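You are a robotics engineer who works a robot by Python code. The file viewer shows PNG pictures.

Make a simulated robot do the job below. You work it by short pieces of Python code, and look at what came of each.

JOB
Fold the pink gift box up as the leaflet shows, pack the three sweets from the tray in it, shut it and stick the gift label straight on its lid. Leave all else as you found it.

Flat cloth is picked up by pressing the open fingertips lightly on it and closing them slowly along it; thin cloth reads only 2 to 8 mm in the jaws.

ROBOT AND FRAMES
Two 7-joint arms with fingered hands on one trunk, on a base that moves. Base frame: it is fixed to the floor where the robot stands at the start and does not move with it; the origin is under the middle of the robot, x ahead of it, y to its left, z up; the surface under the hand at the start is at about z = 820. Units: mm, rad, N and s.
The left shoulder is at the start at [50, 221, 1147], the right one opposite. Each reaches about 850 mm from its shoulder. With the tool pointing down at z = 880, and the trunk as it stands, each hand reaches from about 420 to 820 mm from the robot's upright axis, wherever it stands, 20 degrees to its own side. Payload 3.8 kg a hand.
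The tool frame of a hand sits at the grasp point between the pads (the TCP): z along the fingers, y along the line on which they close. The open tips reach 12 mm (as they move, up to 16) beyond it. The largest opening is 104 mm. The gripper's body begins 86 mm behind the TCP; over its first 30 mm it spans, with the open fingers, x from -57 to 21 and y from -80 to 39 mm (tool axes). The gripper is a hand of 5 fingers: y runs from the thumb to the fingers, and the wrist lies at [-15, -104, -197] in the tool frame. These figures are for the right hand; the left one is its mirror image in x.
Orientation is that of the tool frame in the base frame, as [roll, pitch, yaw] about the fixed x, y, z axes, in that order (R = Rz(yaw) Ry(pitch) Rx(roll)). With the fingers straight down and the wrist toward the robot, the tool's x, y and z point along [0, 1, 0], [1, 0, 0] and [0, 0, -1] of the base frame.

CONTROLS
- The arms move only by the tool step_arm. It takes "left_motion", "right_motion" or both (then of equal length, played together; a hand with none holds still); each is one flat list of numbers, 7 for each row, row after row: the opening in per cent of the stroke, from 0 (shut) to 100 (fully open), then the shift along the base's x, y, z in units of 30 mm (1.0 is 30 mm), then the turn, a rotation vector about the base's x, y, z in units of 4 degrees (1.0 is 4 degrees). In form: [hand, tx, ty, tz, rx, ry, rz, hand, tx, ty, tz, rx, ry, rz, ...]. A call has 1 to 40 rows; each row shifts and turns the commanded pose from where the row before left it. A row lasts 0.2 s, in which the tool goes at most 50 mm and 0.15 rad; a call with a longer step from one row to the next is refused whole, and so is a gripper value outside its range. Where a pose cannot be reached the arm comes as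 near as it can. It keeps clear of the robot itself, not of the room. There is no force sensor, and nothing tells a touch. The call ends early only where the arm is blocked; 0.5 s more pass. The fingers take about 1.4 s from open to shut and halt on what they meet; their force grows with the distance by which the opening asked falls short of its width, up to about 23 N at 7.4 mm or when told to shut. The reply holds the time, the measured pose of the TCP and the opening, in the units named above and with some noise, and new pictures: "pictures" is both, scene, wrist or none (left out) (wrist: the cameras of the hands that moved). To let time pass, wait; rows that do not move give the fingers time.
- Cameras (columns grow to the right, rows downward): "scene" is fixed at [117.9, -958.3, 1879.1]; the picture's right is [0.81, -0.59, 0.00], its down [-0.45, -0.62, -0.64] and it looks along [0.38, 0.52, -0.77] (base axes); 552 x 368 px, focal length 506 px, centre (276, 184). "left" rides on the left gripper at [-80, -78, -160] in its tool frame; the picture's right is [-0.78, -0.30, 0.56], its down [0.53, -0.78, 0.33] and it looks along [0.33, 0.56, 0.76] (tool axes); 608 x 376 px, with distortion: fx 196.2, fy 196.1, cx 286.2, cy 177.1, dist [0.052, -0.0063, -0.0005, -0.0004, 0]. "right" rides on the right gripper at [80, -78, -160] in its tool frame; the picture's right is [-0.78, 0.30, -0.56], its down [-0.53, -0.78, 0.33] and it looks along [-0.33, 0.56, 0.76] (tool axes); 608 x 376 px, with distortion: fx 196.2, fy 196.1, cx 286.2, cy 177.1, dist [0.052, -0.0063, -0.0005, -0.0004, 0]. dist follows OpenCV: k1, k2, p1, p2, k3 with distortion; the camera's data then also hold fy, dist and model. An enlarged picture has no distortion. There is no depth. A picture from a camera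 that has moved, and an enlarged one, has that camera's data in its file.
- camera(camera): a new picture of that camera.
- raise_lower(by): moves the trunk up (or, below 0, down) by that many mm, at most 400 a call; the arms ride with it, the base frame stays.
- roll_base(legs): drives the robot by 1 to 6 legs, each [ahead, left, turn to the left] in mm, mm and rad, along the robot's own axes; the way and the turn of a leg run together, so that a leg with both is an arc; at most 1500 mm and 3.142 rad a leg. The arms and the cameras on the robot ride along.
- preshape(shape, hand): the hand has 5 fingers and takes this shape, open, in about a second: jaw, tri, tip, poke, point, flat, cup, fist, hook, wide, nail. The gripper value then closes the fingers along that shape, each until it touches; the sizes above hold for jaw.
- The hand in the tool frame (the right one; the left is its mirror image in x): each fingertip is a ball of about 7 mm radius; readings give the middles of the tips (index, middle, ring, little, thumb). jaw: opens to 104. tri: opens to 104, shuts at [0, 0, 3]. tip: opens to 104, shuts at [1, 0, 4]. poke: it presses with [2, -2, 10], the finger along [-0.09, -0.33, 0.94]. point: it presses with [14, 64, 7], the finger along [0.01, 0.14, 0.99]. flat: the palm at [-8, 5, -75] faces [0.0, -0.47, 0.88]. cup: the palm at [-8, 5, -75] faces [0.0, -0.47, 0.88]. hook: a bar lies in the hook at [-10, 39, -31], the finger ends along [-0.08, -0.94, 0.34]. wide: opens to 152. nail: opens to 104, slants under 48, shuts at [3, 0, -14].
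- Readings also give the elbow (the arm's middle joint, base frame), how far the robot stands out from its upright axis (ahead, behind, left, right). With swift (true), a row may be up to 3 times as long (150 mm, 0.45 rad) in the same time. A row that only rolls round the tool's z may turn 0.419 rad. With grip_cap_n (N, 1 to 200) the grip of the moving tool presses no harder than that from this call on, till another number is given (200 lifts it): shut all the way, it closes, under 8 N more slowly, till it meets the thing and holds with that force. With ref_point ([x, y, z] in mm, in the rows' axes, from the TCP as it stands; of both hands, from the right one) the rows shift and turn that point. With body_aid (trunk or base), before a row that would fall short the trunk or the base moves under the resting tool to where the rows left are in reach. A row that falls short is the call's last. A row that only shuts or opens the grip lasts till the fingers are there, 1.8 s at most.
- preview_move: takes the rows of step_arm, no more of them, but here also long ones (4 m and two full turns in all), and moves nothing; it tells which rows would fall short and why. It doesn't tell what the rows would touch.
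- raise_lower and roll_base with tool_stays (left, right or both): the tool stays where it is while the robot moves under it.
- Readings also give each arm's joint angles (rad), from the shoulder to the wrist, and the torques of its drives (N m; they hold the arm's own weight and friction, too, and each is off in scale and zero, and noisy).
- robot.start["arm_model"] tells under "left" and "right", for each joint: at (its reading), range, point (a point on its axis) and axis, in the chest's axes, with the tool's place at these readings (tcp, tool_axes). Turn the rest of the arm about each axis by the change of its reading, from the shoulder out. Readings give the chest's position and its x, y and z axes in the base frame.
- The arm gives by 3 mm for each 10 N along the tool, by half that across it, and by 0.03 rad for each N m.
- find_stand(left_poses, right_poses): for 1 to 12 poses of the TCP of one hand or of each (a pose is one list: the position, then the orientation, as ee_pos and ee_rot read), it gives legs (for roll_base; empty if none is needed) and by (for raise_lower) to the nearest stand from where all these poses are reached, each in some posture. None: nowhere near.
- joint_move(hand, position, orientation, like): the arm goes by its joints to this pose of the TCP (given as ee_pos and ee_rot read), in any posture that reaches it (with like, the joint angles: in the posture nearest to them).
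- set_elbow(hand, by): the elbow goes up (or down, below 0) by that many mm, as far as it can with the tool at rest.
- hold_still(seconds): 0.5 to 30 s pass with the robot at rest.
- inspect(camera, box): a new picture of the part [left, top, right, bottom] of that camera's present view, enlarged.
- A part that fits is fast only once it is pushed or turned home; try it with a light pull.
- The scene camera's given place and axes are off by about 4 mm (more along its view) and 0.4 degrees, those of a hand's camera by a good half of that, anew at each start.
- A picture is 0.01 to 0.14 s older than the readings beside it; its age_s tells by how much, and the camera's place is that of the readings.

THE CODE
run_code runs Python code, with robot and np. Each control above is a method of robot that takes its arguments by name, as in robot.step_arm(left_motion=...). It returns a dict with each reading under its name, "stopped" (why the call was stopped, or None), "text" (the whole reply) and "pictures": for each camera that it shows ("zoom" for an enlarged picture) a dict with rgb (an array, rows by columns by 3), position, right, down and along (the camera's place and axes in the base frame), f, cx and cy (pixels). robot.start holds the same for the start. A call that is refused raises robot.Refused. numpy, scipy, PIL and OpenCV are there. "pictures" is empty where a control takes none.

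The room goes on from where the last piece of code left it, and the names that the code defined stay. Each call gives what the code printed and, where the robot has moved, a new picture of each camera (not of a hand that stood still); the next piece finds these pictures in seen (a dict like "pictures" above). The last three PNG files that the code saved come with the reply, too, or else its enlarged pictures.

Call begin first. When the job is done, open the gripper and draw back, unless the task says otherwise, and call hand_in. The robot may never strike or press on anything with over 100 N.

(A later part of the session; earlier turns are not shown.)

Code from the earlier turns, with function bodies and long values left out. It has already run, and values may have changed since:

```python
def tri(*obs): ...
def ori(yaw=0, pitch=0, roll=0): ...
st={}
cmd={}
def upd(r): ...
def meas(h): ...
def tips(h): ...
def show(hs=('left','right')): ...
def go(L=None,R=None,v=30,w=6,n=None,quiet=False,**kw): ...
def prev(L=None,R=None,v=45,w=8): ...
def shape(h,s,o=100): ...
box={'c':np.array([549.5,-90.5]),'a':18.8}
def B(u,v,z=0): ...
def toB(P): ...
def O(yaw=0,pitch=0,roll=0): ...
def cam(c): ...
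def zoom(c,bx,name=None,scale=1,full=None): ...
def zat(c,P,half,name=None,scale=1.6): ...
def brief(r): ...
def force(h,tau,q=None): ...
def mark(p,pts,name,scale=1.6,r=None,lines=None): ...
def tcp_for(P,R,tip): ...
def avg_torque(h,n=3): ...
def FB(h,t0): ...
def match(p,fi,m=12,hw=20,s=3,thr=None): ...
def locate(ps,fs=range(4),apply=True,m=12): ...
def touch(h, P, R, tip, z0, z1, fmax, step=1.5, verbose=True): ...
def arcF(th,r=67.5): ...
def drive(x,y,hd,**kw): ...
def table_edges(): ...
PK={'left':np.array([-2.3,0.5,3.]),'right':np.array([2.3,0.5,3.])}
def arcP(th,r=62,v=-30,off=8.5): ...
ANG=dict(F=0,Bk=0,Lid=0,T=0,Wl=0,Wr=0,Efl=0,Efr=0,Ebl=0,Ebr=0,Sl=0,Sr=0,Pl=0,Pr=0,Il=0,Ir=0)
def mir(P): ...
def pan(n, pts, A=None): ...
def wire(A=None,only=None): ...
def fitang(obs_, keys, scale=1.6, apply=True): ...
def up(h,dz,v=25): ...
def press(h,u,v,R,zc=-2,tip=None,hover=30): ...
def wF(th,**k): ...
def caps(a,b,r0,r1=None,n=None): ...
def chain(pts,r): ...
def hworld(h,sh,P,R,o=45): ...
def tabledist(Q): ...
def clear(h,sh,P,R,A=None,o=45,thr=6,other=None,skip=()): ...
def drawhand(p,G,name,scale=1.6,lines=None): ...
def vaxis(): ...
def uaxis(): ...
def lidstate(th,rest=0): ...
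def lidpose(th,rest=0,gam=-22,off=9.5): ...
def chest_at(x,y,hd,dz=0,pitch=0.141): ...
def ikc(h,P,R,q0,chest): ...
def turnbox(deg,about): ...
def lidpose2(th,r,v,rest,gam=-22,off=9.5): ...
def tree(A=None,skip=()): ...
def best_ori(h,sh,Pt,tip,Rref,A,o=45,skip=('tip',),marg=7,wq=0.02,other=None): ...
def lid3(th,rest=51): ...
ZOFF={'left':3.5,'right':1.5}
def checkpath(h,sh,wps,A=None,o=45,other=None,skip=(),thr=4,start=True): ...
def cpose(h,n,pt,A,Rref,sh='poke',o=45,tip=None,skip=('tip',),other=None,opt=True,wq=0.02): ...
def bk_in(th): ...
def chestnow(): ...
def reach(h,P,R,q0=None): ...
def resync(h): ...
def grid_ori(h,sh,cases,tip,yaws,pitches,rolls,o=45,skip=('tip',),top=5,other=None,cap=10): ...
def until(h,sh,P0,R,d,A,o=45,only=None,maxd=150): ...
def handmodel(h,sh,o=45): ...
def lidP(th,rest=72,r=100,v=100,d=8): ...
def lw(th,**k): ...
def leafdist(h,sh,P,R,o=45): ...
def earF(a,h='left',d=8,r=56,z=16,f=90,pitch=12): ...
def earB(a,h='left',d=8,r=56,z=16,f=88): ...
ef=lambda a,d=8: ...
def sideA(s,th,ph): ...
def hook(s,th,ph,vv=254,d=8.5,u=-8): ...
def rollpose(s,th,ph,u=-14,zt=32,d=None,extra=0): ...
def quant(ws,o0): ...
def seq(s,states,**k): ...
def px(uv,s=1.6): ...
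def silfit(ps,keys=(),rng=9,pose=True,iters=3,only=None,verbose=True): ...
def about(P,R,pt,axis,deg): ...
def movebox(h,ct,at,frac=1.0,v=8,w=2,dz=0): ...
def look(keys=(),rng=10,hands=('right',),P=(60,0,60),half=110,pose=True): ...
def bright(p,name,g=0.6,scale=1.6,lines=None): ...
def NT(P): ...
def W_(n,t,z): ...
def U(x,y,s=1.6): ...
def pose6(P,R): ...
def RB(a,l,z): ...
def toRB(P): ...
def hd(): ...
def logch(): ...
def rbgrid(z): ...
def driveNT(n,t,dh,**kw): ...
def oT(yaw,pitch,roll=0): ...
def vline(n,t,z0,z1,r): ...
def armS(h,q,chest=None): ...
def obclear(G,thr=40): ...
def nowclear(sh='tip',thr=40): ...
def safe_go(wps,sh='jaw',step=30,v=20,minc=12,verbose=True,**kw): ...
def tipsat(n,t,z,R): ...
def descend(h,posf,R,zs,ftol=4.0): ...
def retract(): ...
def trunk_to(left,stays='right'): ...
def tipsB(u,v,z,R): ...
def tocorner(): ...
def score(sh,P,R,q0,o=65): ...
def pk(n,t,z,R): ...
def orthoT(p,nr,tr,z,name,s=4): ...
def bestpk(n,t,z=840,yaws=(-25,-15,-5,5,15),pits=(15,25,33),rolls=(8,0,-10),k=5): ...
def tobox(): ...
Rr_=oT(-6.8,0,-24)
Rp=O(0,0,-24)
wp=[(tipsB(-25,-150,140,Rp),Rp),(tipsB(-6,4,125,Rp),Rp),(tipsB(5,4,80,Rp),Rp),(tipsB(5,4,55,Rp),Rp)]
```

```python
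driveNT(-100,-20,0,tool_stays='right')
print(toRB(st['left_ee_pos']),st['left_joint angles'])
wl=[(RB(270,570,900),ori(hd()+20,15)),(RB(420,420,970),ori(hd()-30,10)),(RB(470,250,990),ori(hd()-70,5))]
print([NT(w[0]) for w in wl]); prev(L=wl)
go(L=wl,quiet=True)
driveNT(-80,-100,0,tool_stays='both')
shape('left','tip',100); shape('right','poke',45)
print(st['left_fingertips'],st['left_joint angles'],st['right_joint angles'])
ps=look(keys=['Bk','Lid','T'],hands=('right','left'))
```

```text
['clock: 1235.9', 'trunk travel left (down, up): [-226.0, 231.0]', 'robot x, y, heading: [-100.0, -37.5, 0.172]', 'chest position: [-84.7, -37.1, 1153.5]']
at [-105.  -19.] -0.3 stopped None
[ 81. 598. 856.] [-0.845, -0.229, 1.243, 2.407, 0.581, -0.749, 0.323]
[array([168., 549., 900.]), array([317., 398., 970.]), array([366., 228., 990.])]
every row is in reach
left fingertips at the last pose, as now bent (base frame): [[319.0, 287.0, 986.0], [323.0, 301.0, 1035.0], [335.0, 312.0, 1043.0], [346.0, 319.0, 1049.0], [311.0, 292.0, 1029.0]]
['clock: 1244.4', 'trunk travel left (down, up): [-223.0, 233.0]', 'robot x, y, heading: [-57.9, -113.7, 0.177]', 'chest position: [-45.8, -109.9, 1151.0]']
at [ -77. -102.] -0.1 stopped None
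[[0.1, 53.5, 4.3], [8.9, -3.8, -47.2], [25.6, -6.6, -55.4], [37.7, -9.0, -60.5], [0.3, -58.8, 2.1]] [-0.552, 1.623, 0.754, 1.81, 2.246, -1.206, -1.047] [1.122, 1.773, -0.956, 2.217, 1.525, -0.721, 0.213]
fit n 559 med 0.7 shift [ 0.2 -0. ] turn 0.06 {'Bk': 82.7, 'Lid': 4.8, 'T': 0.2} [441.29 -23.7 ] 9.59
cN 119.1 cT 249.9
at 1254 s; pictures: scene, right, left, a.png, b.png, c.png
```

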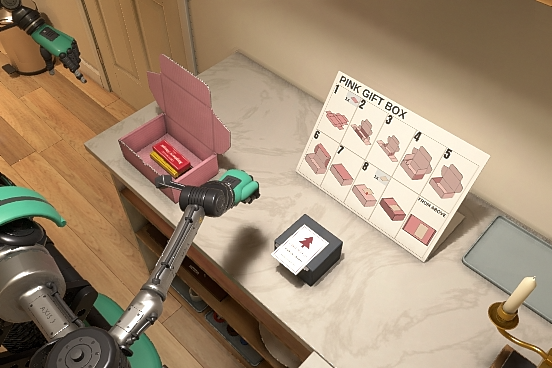

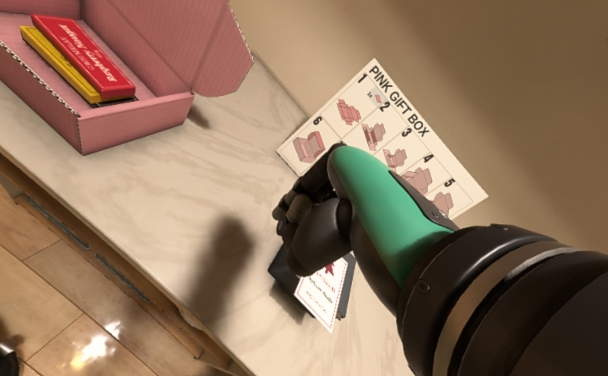

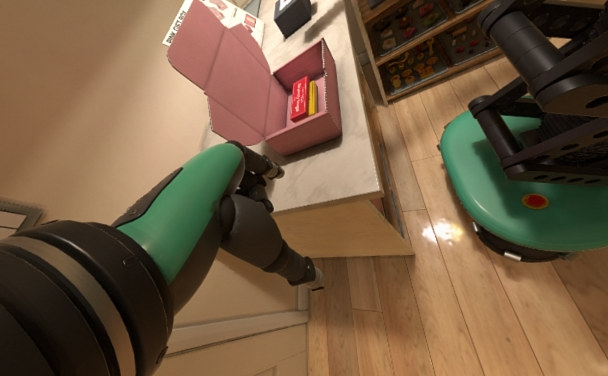

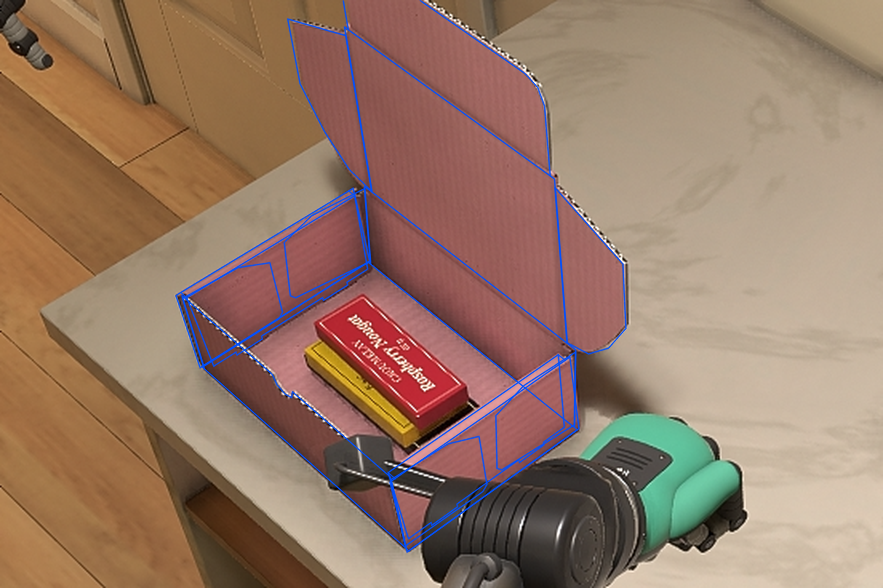

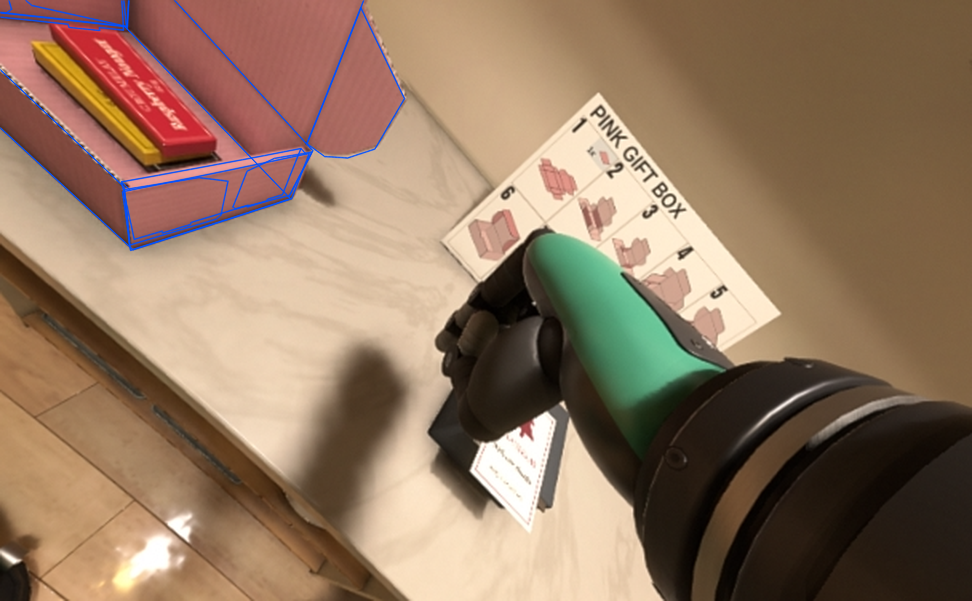

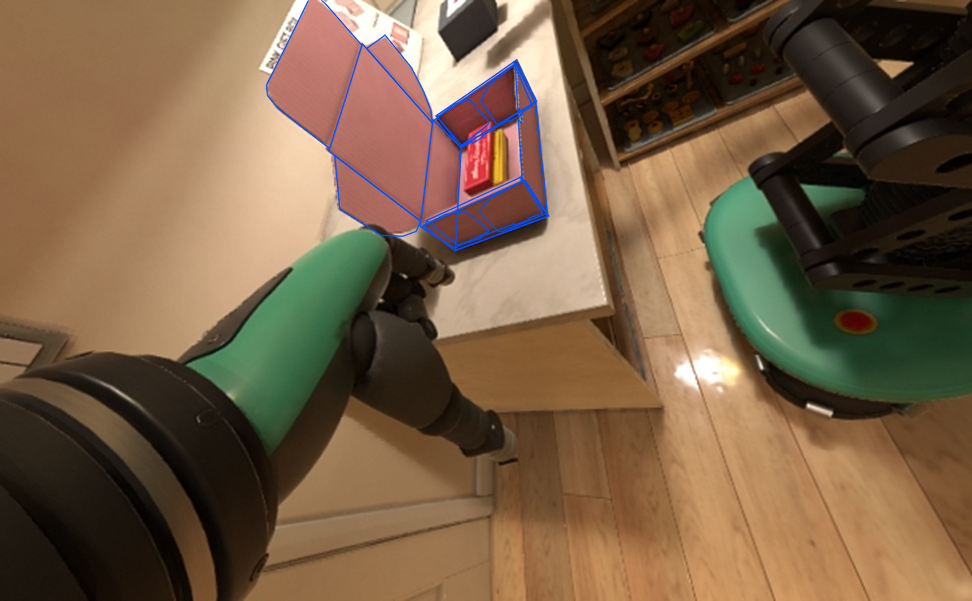

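```python
WS=[(0,82.7,4.8),(15,88,11),(35,90,20),(55,90,17),(75,89,11),(90,87,6),(105,84,1),(118,83,-3)]
def wingP(s,th,bk,ld,hh=56,d=44,off=8.5,R=None):
    h='left' if s>0 else 'right'; n='Wl' if s>0 else 'Wr'; A={n:th,'Bk':bk,'Lid':ld}
    R=R or O(-s*np.interp(th,[0,60,120],[22,5,-12]),0,-s*62)
    return cpose(h,n,(145.5+hh,s*(105+d),-off),A,R,opt=False),A
def holdP(s,z=12,u=-44,v=22):
    R=O(-90*s,0); return tcp_for(B(u,s*v,z),R,np.array([0,-2.6,3.2])),R
HP=holdP(1,9); oth=hworld('left','tip',*HP,100)
for a in WS:
    (P,R),A=wingP(-1,*a)
    print(a,toB(P+R.apply(PK['right'])),clear('right','poke',P-[0,0,ZOFF['right']],R,A,other=oth,skip=('tip',)),'| hold',clear('left','tip',*HP,A,o=100,skip=('tip','ttip')),reach('right',P,R)[1],obclear(hworld('right','poke',P,R)))
print(toB(oth['curl'][:,:3])[np.argmin(oth['curl'][:,2])], reach('left',*HP))
```

```text
(0, 82.7, 4.8) [  93.58 -149.    130.99] ['thumb:Wr 5'] | hold [] 0.0 {}
(15, 88, 11) [  64.11 -149.7   130.77] [] | hold [] 0.0 {}
(35, 90, 20) [  37.17 -145.92  122.37] [] | hold [] 0.0 {}
(55, 90, 17) [  27.32 -137.2   120.44] [] | hold [] 0.0 {}
(75, 89, 11) [  25.34 -124.6   124.14] [] | hold [] 0.0 {}
(90, 87, 6) [  30.4  -113.5   129.52] [] | hold [] 0.0 {}
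(105, 84, 1) [  41.38 -101.82  135.29] [] | hold [] 0.0 {}
(118, 83, -3) [ 49.81 -91.85 138.05] [] | hold [] 0.0 {}
[-34.  -13.6  42.2] (array([-1.1 ,  2.52,  0.85,  1.82,  2.38, -0.45, -1.03]), np.float64(23.6))
at 1254 s; pictures: none, as the robot has not moved
```

```python
wl=[(holdP(1,140,v=60)[0],HP[1]),holdP(1,100),holdP(1,30)]
checkpath('left','tip',wl,o=100); prev(L=wl+[HP])
W=[wingP(-1,*a)[0] for a in WS]
pre=(W[0][0]+uaxis()*10,W[0][1]); pre2=(pre[0]-vaxis()*55+uaxis()*3,pre[1])
checkpath('right','poke',[pre2,pre],other=oth); prev(R=[pre2,pre]+W)
```

```text
path left clear
left hand would fall short: row 12 (row 12: joint 1, 2 at its end (1 is at the shoulder); short by 17.0 mm and 0.0 rad; another posture of the arm reaches the last pose; with body_aid the robot looks for a place from which the rows are in reach)
left fingertips at the last pose, as now bent (base frame): [[403.0, -64.0, 825.0], [402.0, -6.0, 876.0], [417.0, 0.0, 884.0], [428.0, 4.0, 890.0], [383.0, 47.0, 826.0]]
path right clear
every row is in reach
right fingertips at the last pose, as now bent (base frame): [[505.0, -105.0, 956.0], [499.0, -154.0, 970.0], [495.0, -169.0, 959.0], [494.0, -181.0, 952.0], [500.0, -142.0, 981.0]]
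at 1256 s; pictures: scene
```

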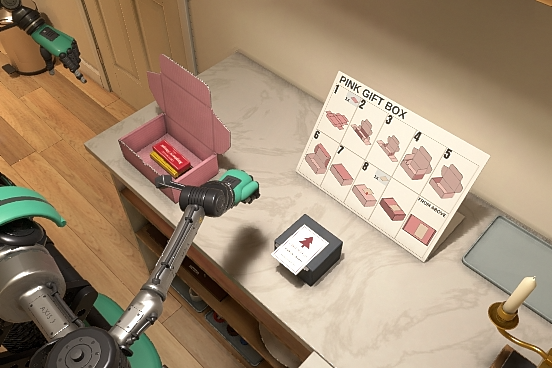

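```python
print(NT(st['left_elbow']))
r=upd(robot.set_elbow(hand='left',by=-220)); brief(r); print(NT(st['left_elbow']),st['left_joint angles']); show(['left'])
prev(L=wl+[HP])
```

```text
[  15.  411. 1160.]
['clock: 1259.5', 'left hand out of reach, approached as far as the arm can: row 1', 'trunk travel left (down, up): [-223.0, 233.0]', 'robot x, y, heading: [-57.9, -113.6, 0.177]', 'chest position: [-45.2, -110.3, 1148.1]']
[  14.  409. 1152.] [-0.545, 1.618, 0.763, 1.813, 2.243, -1.216, -1.038]
left pos [320.6 290.6 987.1] err [ 0.32  1.35 -2.9 ] rot err [-0.24 -0.07  0.28] w 95.1
left hand would fall short: row 12 (row 12: joint 1, 2 at its end (1 is at the shoulder); short by 11.0 mm and 0.0 rad; another posture of the arm reaches the last pose; with body_aid the robot looks for a place from which the rows are in reach)
left fingertips at the last pose, as now bent (base frame): [[403.0, -64.0, 825.0], [402.0, -6.0, 876.0], [417.0, 0.0, 884.0], [428.0, 4.0, 890.0], [383.0, 47.0, 826.0]]
at 1260 s; pictures: scene
```

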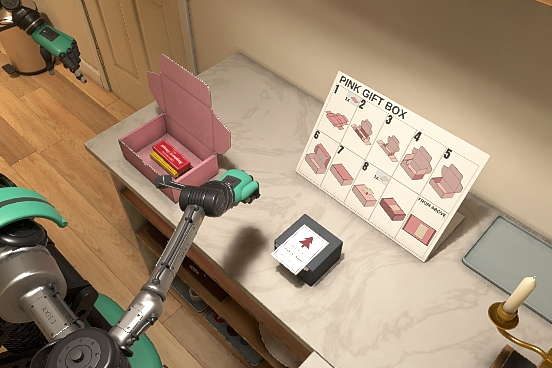

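```python
go(L=[(RB(440,450,1000),ori(hd()-55,10))],quiet=True)
Pj,Rj=RB(460,430,990),ori(hd()-70,8)
q,e,pts=ikc('left',Pj,Rj,np.array([0.95,0.7,-0.6,1.6,1.6,-1.5,-1.0]),chestnow()); print(q.round(2),e,NT(pts[3]),st['left_joint angles'])
r=upd(robot.joint_move(hand='left',position=[float(x) for x in Pj],orientation=[float(x) for x in Rj.as_euler('xyz')],like=[float(x) for x in q])); brief(r)
resync('left'); print(st['left_joint angles'],NT(st['left_elbow']),NT(st['left_ee_pos']))
prev(L=wl+[HP])
```

```text
[ 0.59  1.15  0.04  1.44  1.86 -1.73 -1.13] 0.0027315259071970955 [  55.  387. 1048.] [-0.442, 1.396, 0.819, 1.599, 2.142, -1.368, -1.047]
['clock: 1266.0', 'trunk travel left (down, up): [-220.0, 236.0]', 'robot x, y, heading: [-57.9, -113.6, 0.177]', 'chest position: [-44.8, -110.2, 1147.8]']
[0.595, 1.138, 0.052, 1.443, 1.848, -1.744, -1.121] [  57.  387. 1046.] [385. 328. 990.]
every row is in reach
left fingertips at the last pose, as now bent (base frame): [[403.0, -65.0, 826.0], [402.0, -7.0, 877.0], [417.0, -1.0, 885.0], [429.0, 2.0, 891.0], [384.0, 46.0, 828.0]]
at 1268 s; pictures: scene, left
```

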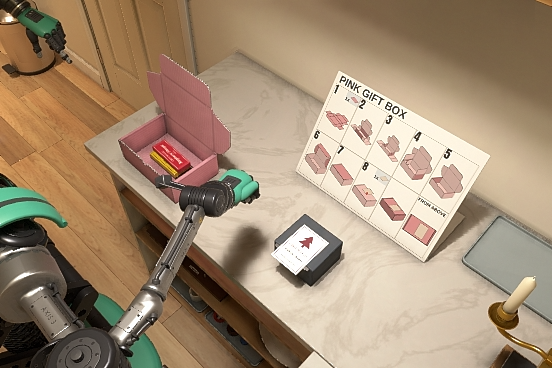

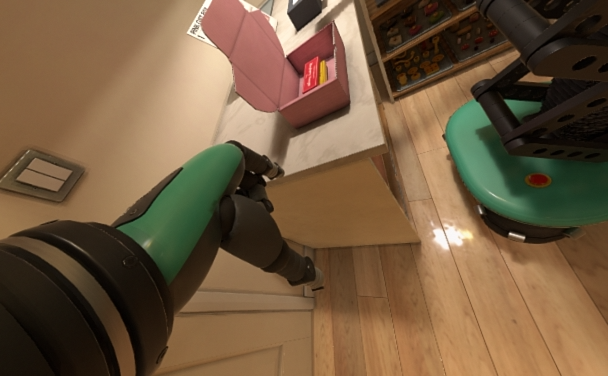

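```python
go(L=wl,quiet=True)
print(toB(tips('left')))
descend('left',lambda z: holdP(1,z)[0],HP[1],[22,16,13,11,9,7,5],ftol=9)
oth=hworld('left','tip',*meas('left'),100)
go(R=[pre2,pre],quiet=True)
ps=look(keys=['Bk','Lid'],hands=('right','left'))
print(toB(tips('right')[0]))
```

```text
[[-43.26 -33.93  29.59]
 [-34.32  23.43  80.99]
 [-17.62  26.2   89.19]
 [ -6.21  26.78  95.19]
 [-42.79  78.37  31.61]]
16 F [0.32 0.6  3.24] err [ 0.13 -0.3   1.3 ] tips z [834.3 836.2]
13 F [0.26 0.9  7.66] err [ 0.03 -0.6   3.9 ] tips z [834.  835.8]
11 F [ 1.04  0.49 10.36] err [ 0.43 -0.3   6.  ] tips z [834.5 835.5]
fit n 384 med 0.63 shift [-0.1  3.4] turn 0.04 {'Bk': 84.9, 'Lid': 1.5} [439.84 -20.86] 9.44
cN 118.2 cT 246.8
[ 105.32 -149.79  131.29]
at 1283 s; pictures: scene, right, left, a.png, b.png, c.png
```

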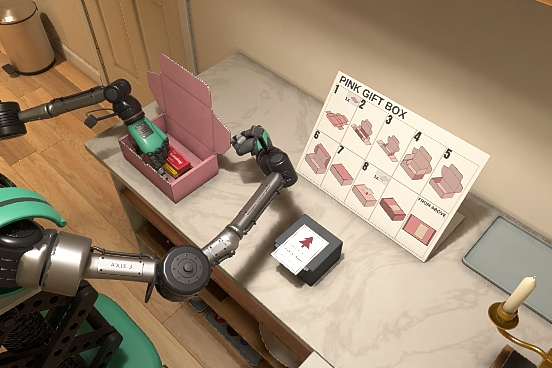

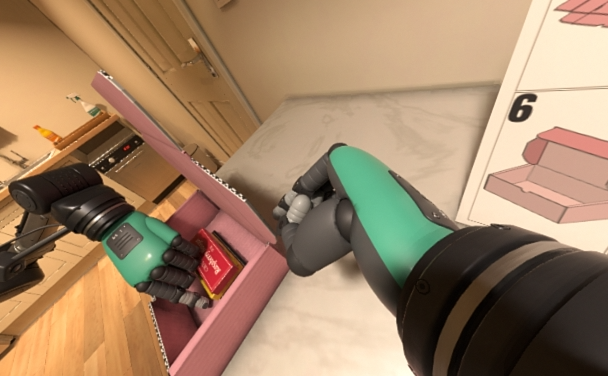

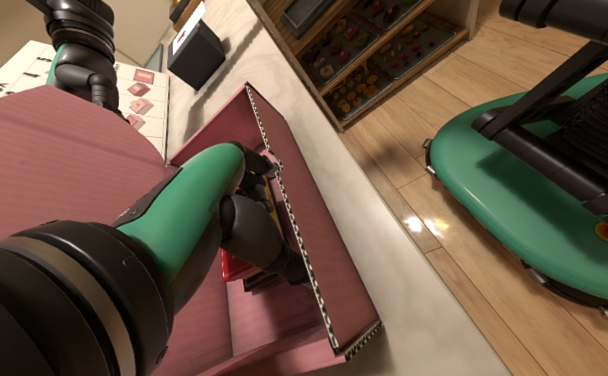

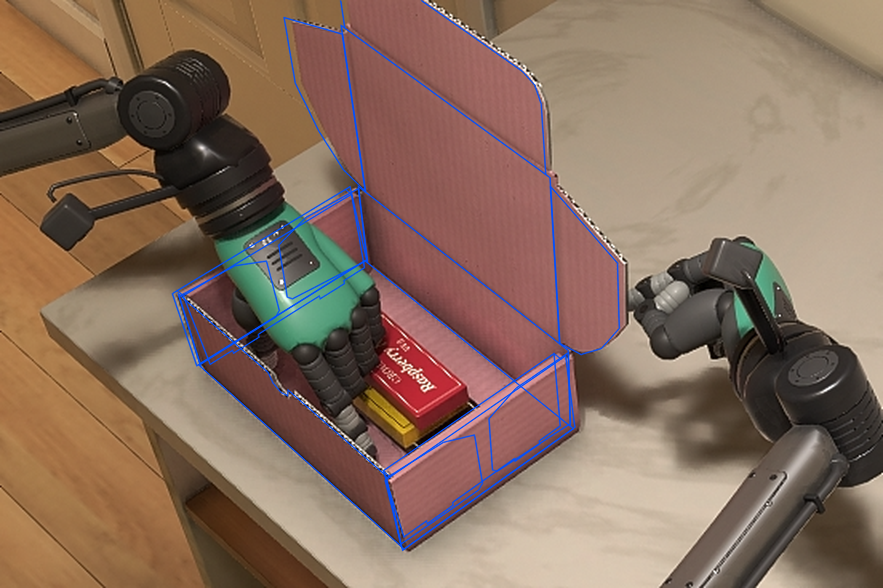

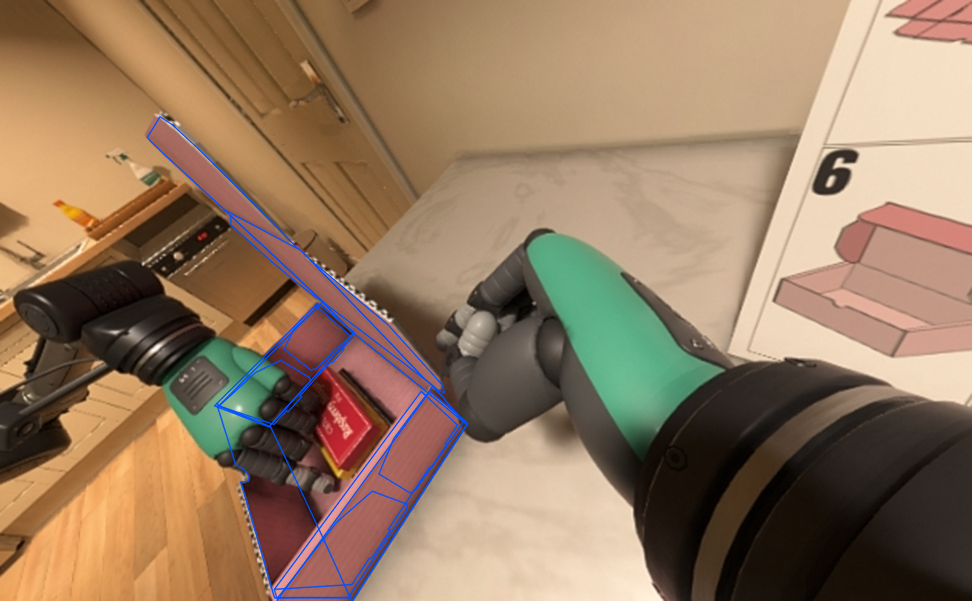

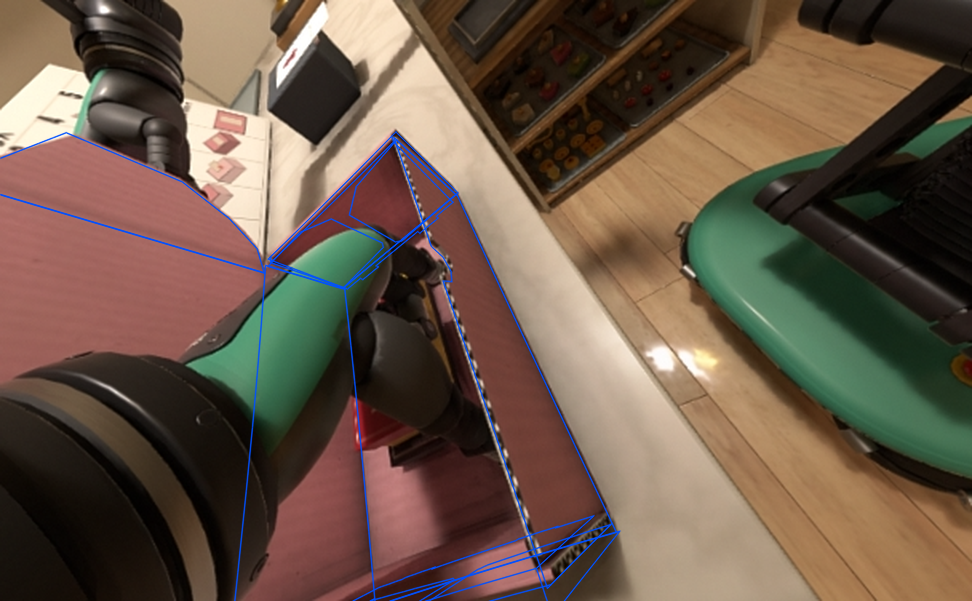

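```python
box['c']=np.array([441.0,-24.2]); box['a']=9.4
W=[wingP(-1,*a)[0] for a in WS]
go(R=W[:4],v=8,w=3)
ANG.update(Wr=55,Bk=90,Lid=17)
ps=look(keys=['Bk','Lid','Wr','T'],hands=('right',),pose=False,rng=14)
print(toB(tips('right')[0]))
```

```text
right pos [ 490.6 -160.5  935.2] err [-0.3  -1.68 -2.62] rot err [-0.14  0.26 -0.2 ] w 0.0
fit n 251 med 0.52 shift [-0. -0.] turn -0.0 {'Bk': 90.0, 'Lid': 12.2, 'Wr': 55.0, 'T': -0.5} [441.   -24.21] 9.4
cN 118.7 cT 250.3
[  26.31 -139.13  117.74]
at 1288 s; pictures: scene, right, a.png, b.png
```

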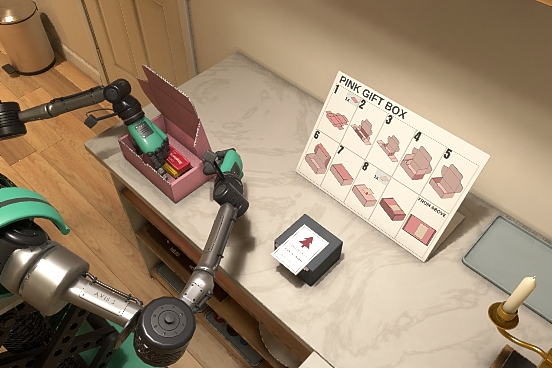

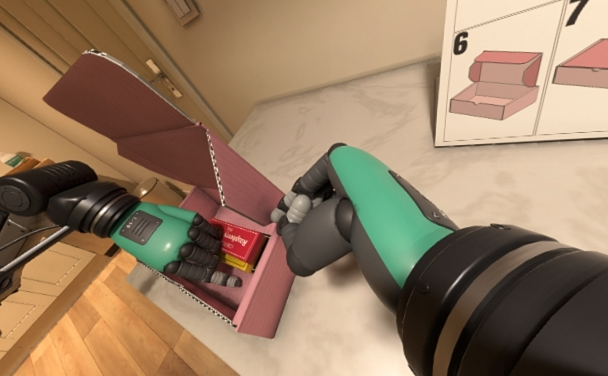

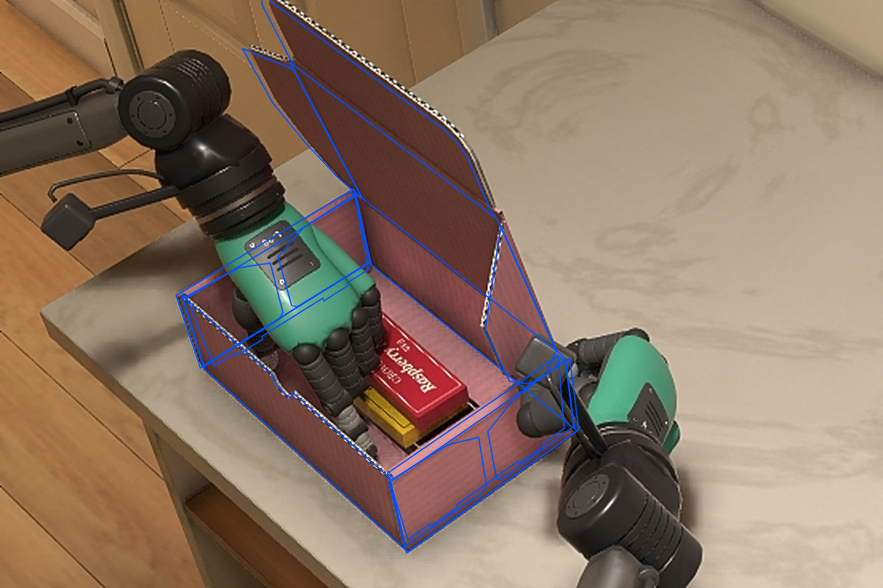

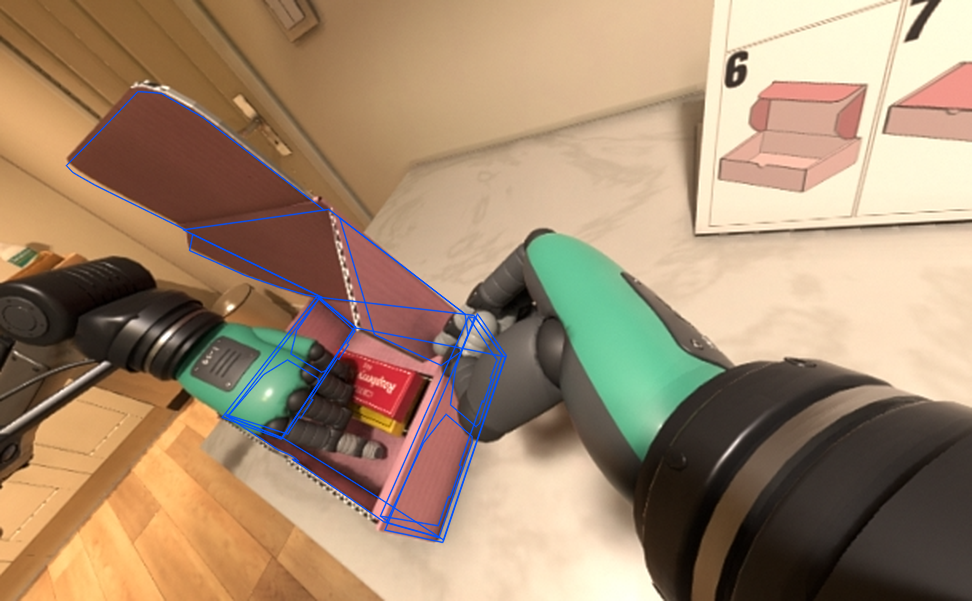

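```python
WS=[(0,82.7,4.8),(15,88,10),(35,90,15),(55,90,13),(75,89,9),(90,87,6),(102,84,2),(112,83,-1)]
W=[wingP(-1,*a)[0] for a in WS]
go(R=W[4:],v=7,w=3)
ANG.update(Wr=112,Bk=83,Lid=0)
ps=look(keys=['Bk','Lid'],hands=('right',),pose=False,rng=12)
pa=ps
mark(pa[0],[],'c.png',lines=wire(only=['Wr','Lid']))
back=[wingP(-1,*a)[0] for a in [(95,83,4),(75,83,4),(60,83,4)]]
go(R=back+[(back[-1][0]-vaxis()*40,back[-1][1])],v=12,quiet=True)
ANG.update(Wr=80,Bk=83,Lid=4)
ps=[zat('scene',B(60,-60,140),70),cam('right')]
silfit(ps,keys=['Bk','Lid'],pose=False)
mark(ps[0],[],'a.png',lines=wire(only=['Wr','Lid'])); mark(ps[1],[],'b.png',lines=wire(only=['Wr','Lid']))
```

```text
right pos [ 499.9 -115.3  954.4] err [-2.21  0.14 -0.02] rot err [-0.24 -0.1   0.22] w 0.0
fit n 195 med 0.75 shift [-0.  0.] turn -0.0 {'Bk': 86.1, 'Lid': 2.6} [441.  -24.2] 9.4
cN 118.7 cT 250.3
fit n 239 med 1.49 shift [0. 0.] turn -0.0 {'Bk': 88.0, 'Lid': 1.6} [441.  -24.2] 9.4
at 1298 s; pictures: scene, right, c.png, a.png, b.png
```

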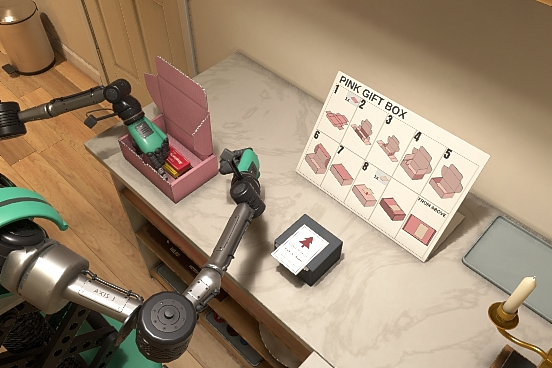

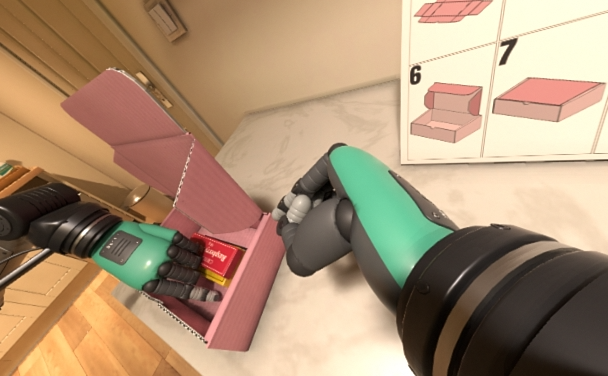

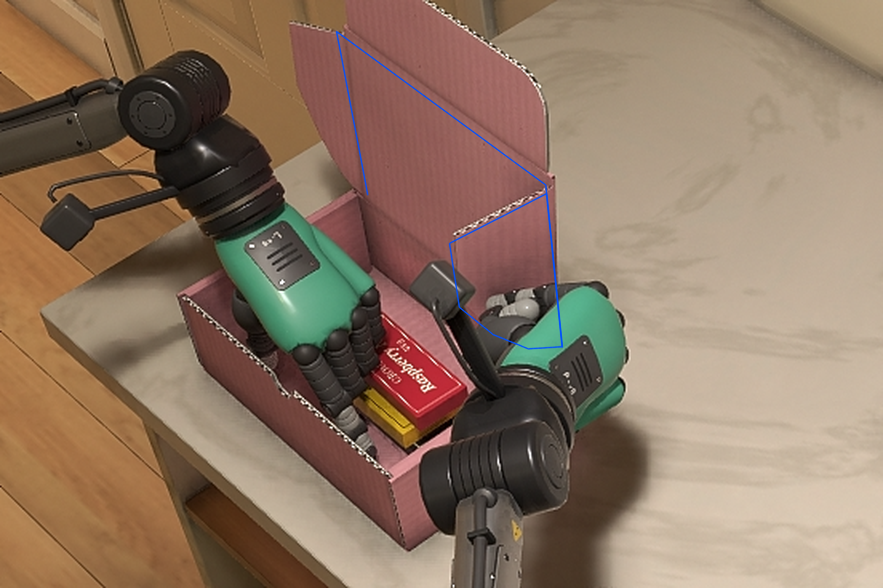

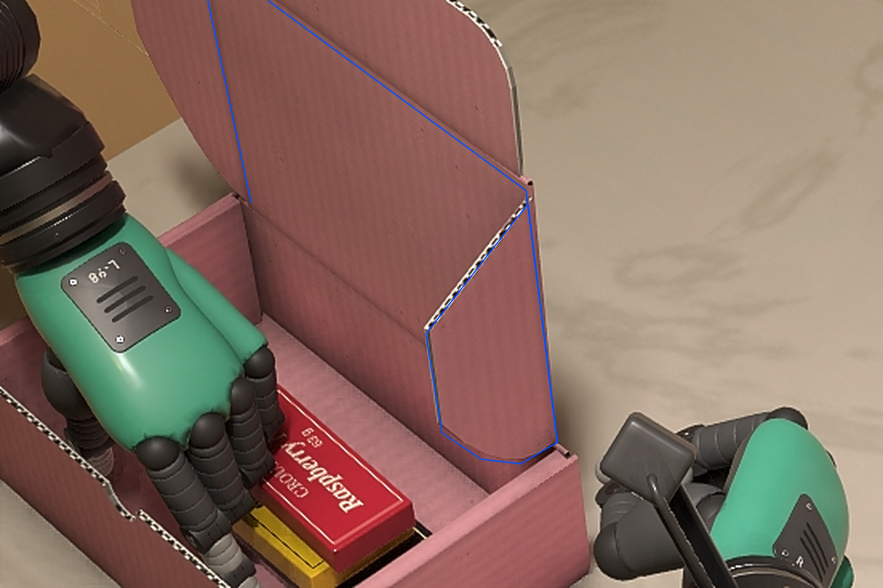

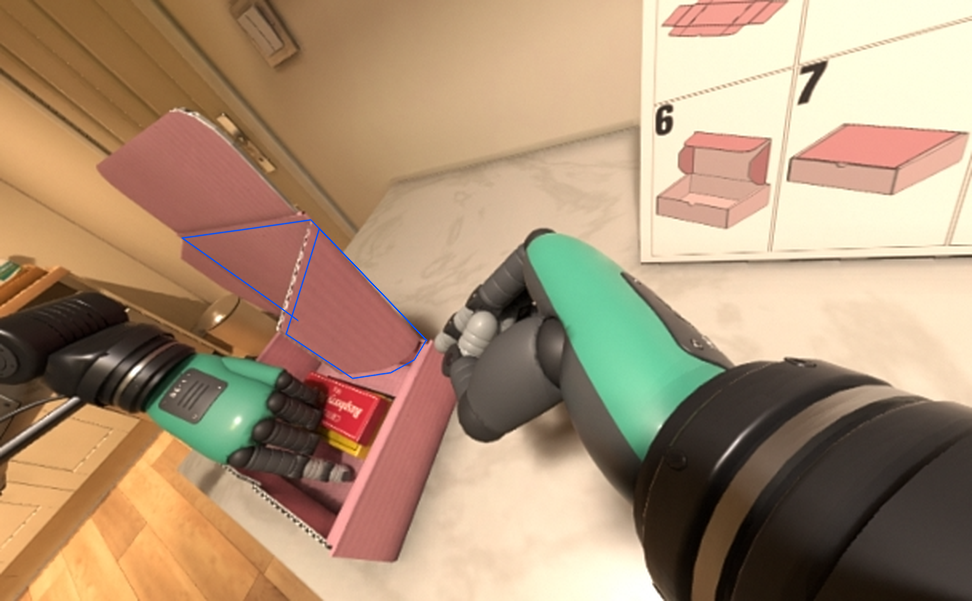

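```python
for k,a,b in [('lid corner',(531,181),(303,212)),('wing in',(527,200),(309,224)),('wing corner',(427,329),(279,329))]:
    X_,e=tri((ps[0],U(*a)),(ps[1],U(*b))); print(k,toB(X_),e)
print(pan('Lid',(288,-105)),pan('Wr',(281,-105)),pan('Wr',(262,-169)))
fw=[wingP(-1,*a)[0] for a in [(60,84,4),(80,85,4),(100,85,2),(112,84,0),(117,83,-1)]]
go(R=fw[:2],v=12,quiet=True); go(R=fw[2:],v=6,w=3,quiet=True)
go(R=back+[(back[-1][0]-vaxis()*40,back[-1][1])],v=12,quiet=True)
ANG.update(Wr=85)
ps=[zat('scene',B(60,-60,140),70),cam('right')]
silfit(ps[:1],keys=['Bk','Lid'],pose=False)
mark(ps[0],[],'a.png',lines=wire(only=['Wr','Lid','T'])); mark(ps[1],[],'b.png',lines=wire(only=['Wr','Lid','T']))
```

```text
lid corner [  76.11 -108.77  222.54] [1.1, 1.1]
wing in [  72.29 -110.36  216.33] [0.8, 0.8]
wing corner [  12.9  -119.64  195.88] [0.4, 0.4]
[  76.97 -105.    215.45] [  76.92 -105.    208.45] [  13.77 -116.11  189.89]
fit n 96 med 0.6 shift [-0. -0.] turn 0.0 {'Bk': 85.0, 'Lid': 3.5} [441.  -24.2] 9.4
at 1307 s; pictures: scene, a.png, b.png
```

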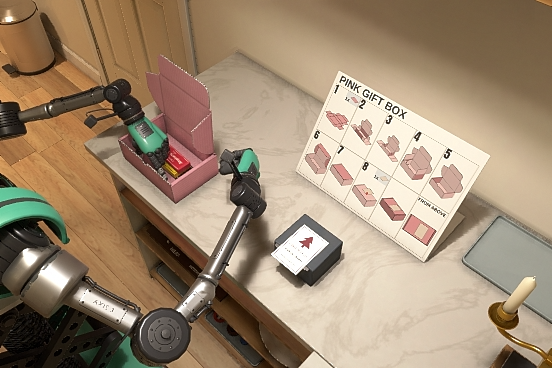

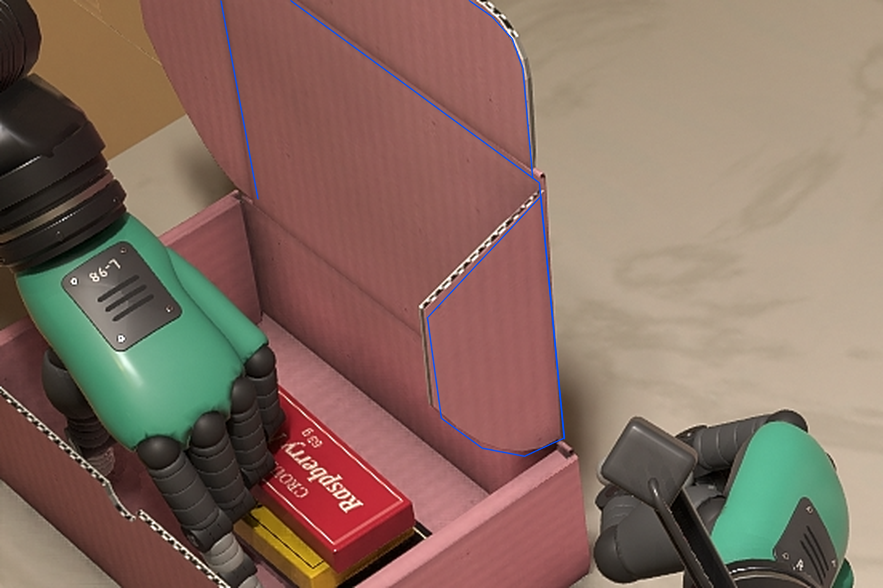

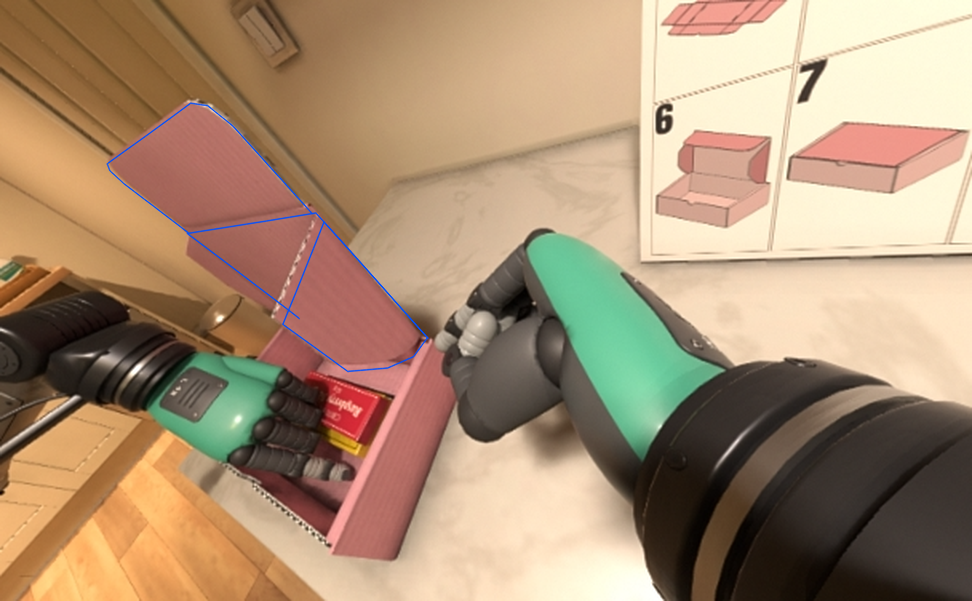

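```python
ANG.update(Wr=86)
go(L=[holdP(1,25)],v=6,quiet=True); go(L=[holdP(1,110),(holdP(1,160,v=260)[0],HP[1])],quiet=True)
shape('left','poke',45)
Rf=O(0,0); FP=lambda z,v=45:(tcp_for(B(-73.5,v,z),Rf,[0,0,3.5]),Rf)
wr=[(cmd['right'][0]-vaxis()*20-uaxis()*70+[0,0,20],O(0,0,30)),(FP(130,-120)[0]-uaxis()*15,Rf),FP(110),FP(40)]
checkpath('right','jaw',wr,o=28,skip=('tip','ttip')); prev(R=wr)
oth=hworld('right','jaw',*FP(37),2)
WS=[(0,84,4),(15,88,10),(35,90,15),(55,90,13),(75,89,9),(90,87,6),(102,85,2),(114,84,0)]
for a in WS:
    (P,R),A=wingP(1,*a)
    print(a,clear('left','poke',P-[0,0,ZOFF['left']],R,A,other=oth,skip=('tip',)),'| hold',clear('right','jaw',*FP(37),A,o=2,skip=('tip','ttip')))
W=[wingP(1,*a)[0] for a in WS]
pre=(W[0][0]+uaxis()*10,W[0][1]); pre2=(pre[0]+vaxis()*55+uaxis()*3,pre[1]); pre3=(pre2[0]+vaxis()*50-uaxis()*60+[0,0,20],O(-40,0,-40))
checkpath('left','poke',[pre3,pre2,pre],other=oth); prev(L=[pre3,pre2,pre]+W)
```

```text
path right clear
every row is in reach
right fingertips at the last pose, as now bent (base frame): [[361.0, 11.0, 858.0], [357.0, 0.0, 908.0], [357.0, -17.0, 916.0], [358.0, -29.0, 923.0], [356.0, 15.0, 902.0]]
(0, 84, 4) ['thumb:Wl 5'] | hold ['index:F 1']
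(15, 88, 10) [] | hold ['index:F 1']
(35, 90, 15) [] | hold ['index:F 1']
(55, 90, 13) [] | hold ['index:F 1']
(75, 89, 9) [] | hold ['index:F 1']
(90, 87, 6) [] | hold ['index:F 1']
(102, 85, 2) [] | hold ['index:F 1']
(114, 84, 0) [] | hold ['index:F 1']
path left clear
every row is in reach
left fingertips at the last pose, as now bent (base frame): [[467.0, 77.0, 955.0], [447.0, 122.0, 969.0], [438.0, 135.0, 958.0], [433.0, 145.0, 951.0], [451.0, 110.0, 979.0]]
at 1321 s; pictures: scene, left
```

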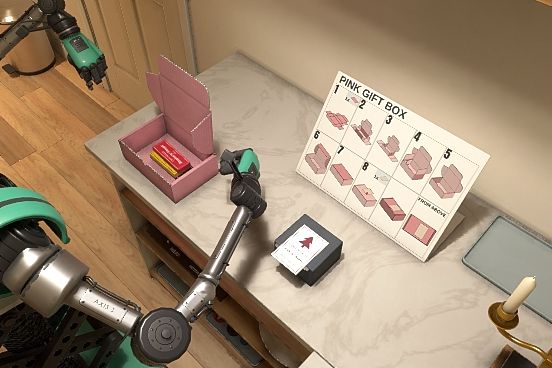

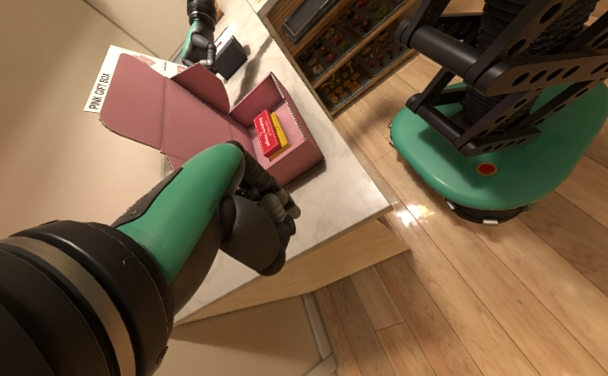

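```python
go(R=wr[:2],quiet=True); shape('right','jaw',26)
ps=look(keys=['Bk','Lid'],hands=('right',))
go(R=[FP(110),FP(44)],v=18,quiet=True)
go(R=[(None,None,0)],quiet=True,grip_cap_n=16); upd(robot.hold_still(seconds=0.5))
t0=avg_torque('right',2); go(R=[FP(41)],v=3,quiet=True); print('F',FB('right',t0),st['right_gripper_width'])
ps=look(keys=['Bk','Lid'],hands=('left',))
W=[wingP(1,*a)[0] for a in WS]
pre=(W[0][0]+uaxis()*10,W[0][1]); pre2=(pre[0]+vaxis()*55+uaxis()*3,pre[1])
go(L=[pre3,pre2,pre],quiet=True)
mark(cam('left'),[],'c.png',lines=wire(only=['Wl','Lid']))
```

```text
fit n 324 med 1.0 shift [-0.7  0.5] turn -0.05 {'Bk': 83.6, 'Lid': 4.8} [439.75 -23.44] 9.3
cN 117.7 cT 249.3
F [-0.98 -3.58  5.34] 0.0
fit n 376 med 1.1 shift [ 0.5 -0.2] turn 0.32 {'Bk': 83.8, 'Lid': 5.1} [436.58 -24.56] 9.96
cN 114.3 cT 249.9
at 1338 s; pictures: scene, right, left, a.png, b.png, c.png
```

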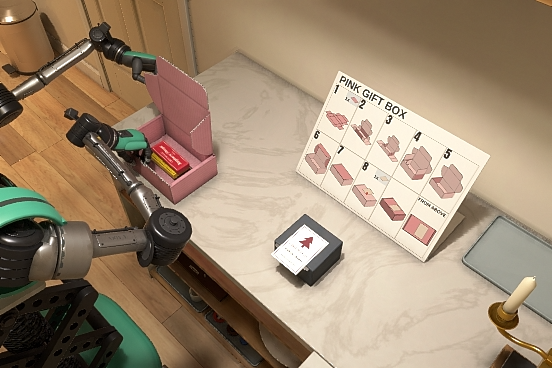

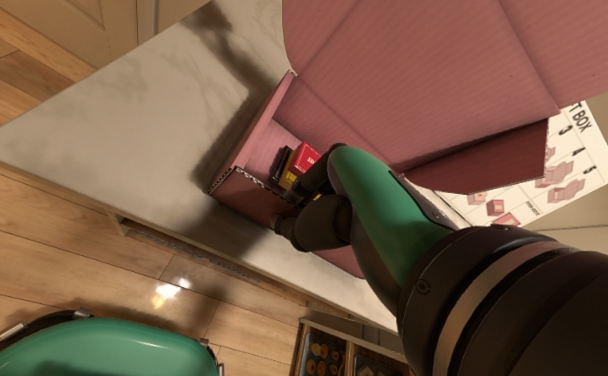

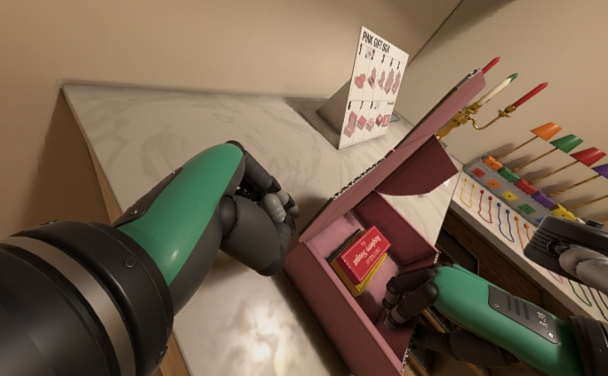

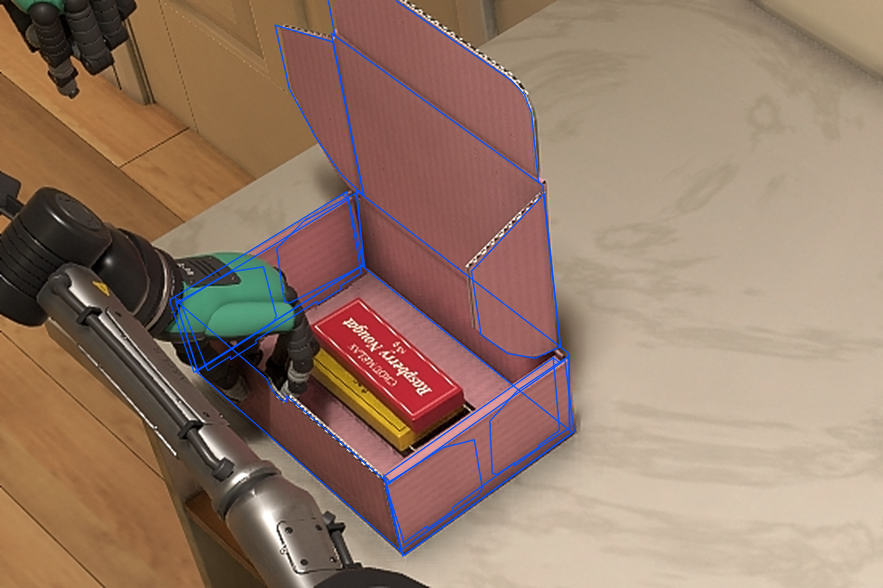

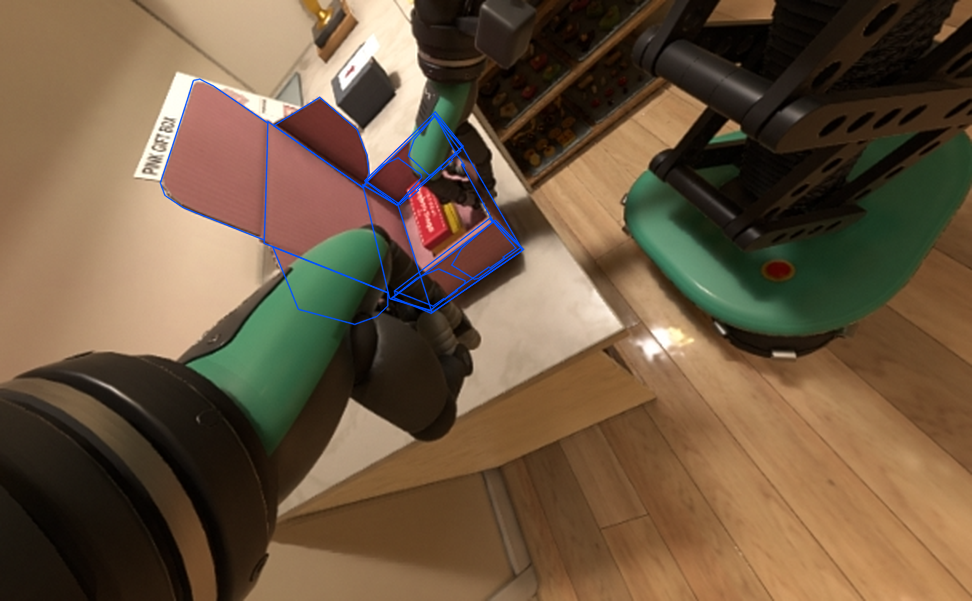

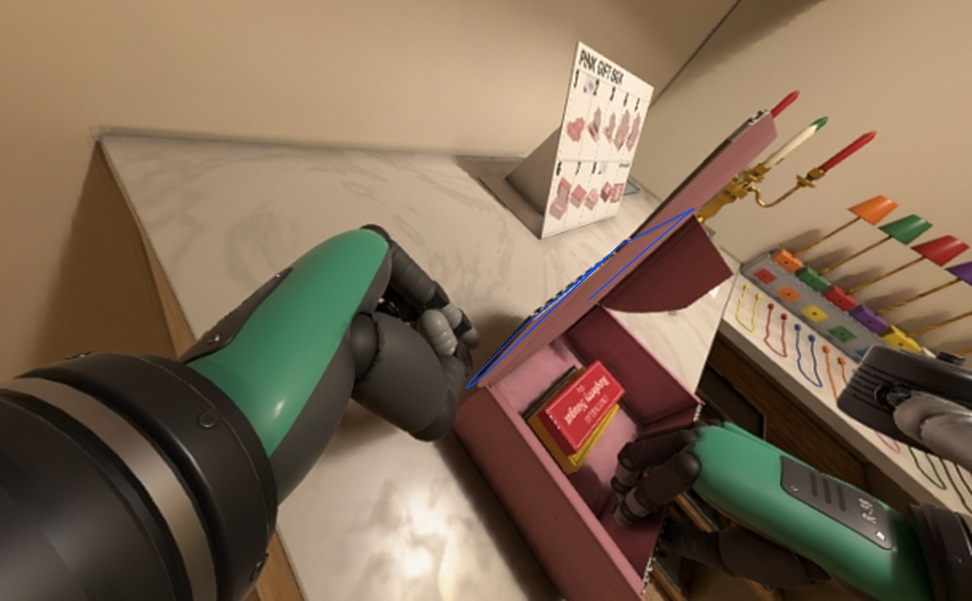

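```python
go(L=W[:4],v=8,w=3)
ANG.update(Wl=57,Bk=90,Lid=12)
ps=look(keys=['Bk','Lid'],hands=('left','right'),rng=12)
print(toB(tips('left')[0]))
```

```text
left pos [439.7 119.5 940.7] err [-2.49 -0.04 -0.73] rot err [ 0.31 -0.38  0.13] w 0.2
fit n 382 med 0.6 shift [ 0.2 -0.7] turn 0.44 {'Bk': 91.1, 'Lid': 12.5} [435.79 -26.1 ] 9.95
cN 113.3 cT 251.3
[ 27.69 139.94 123.05]
at 1341 s; pictures: scene, left, a.png, b.png, c.png
```

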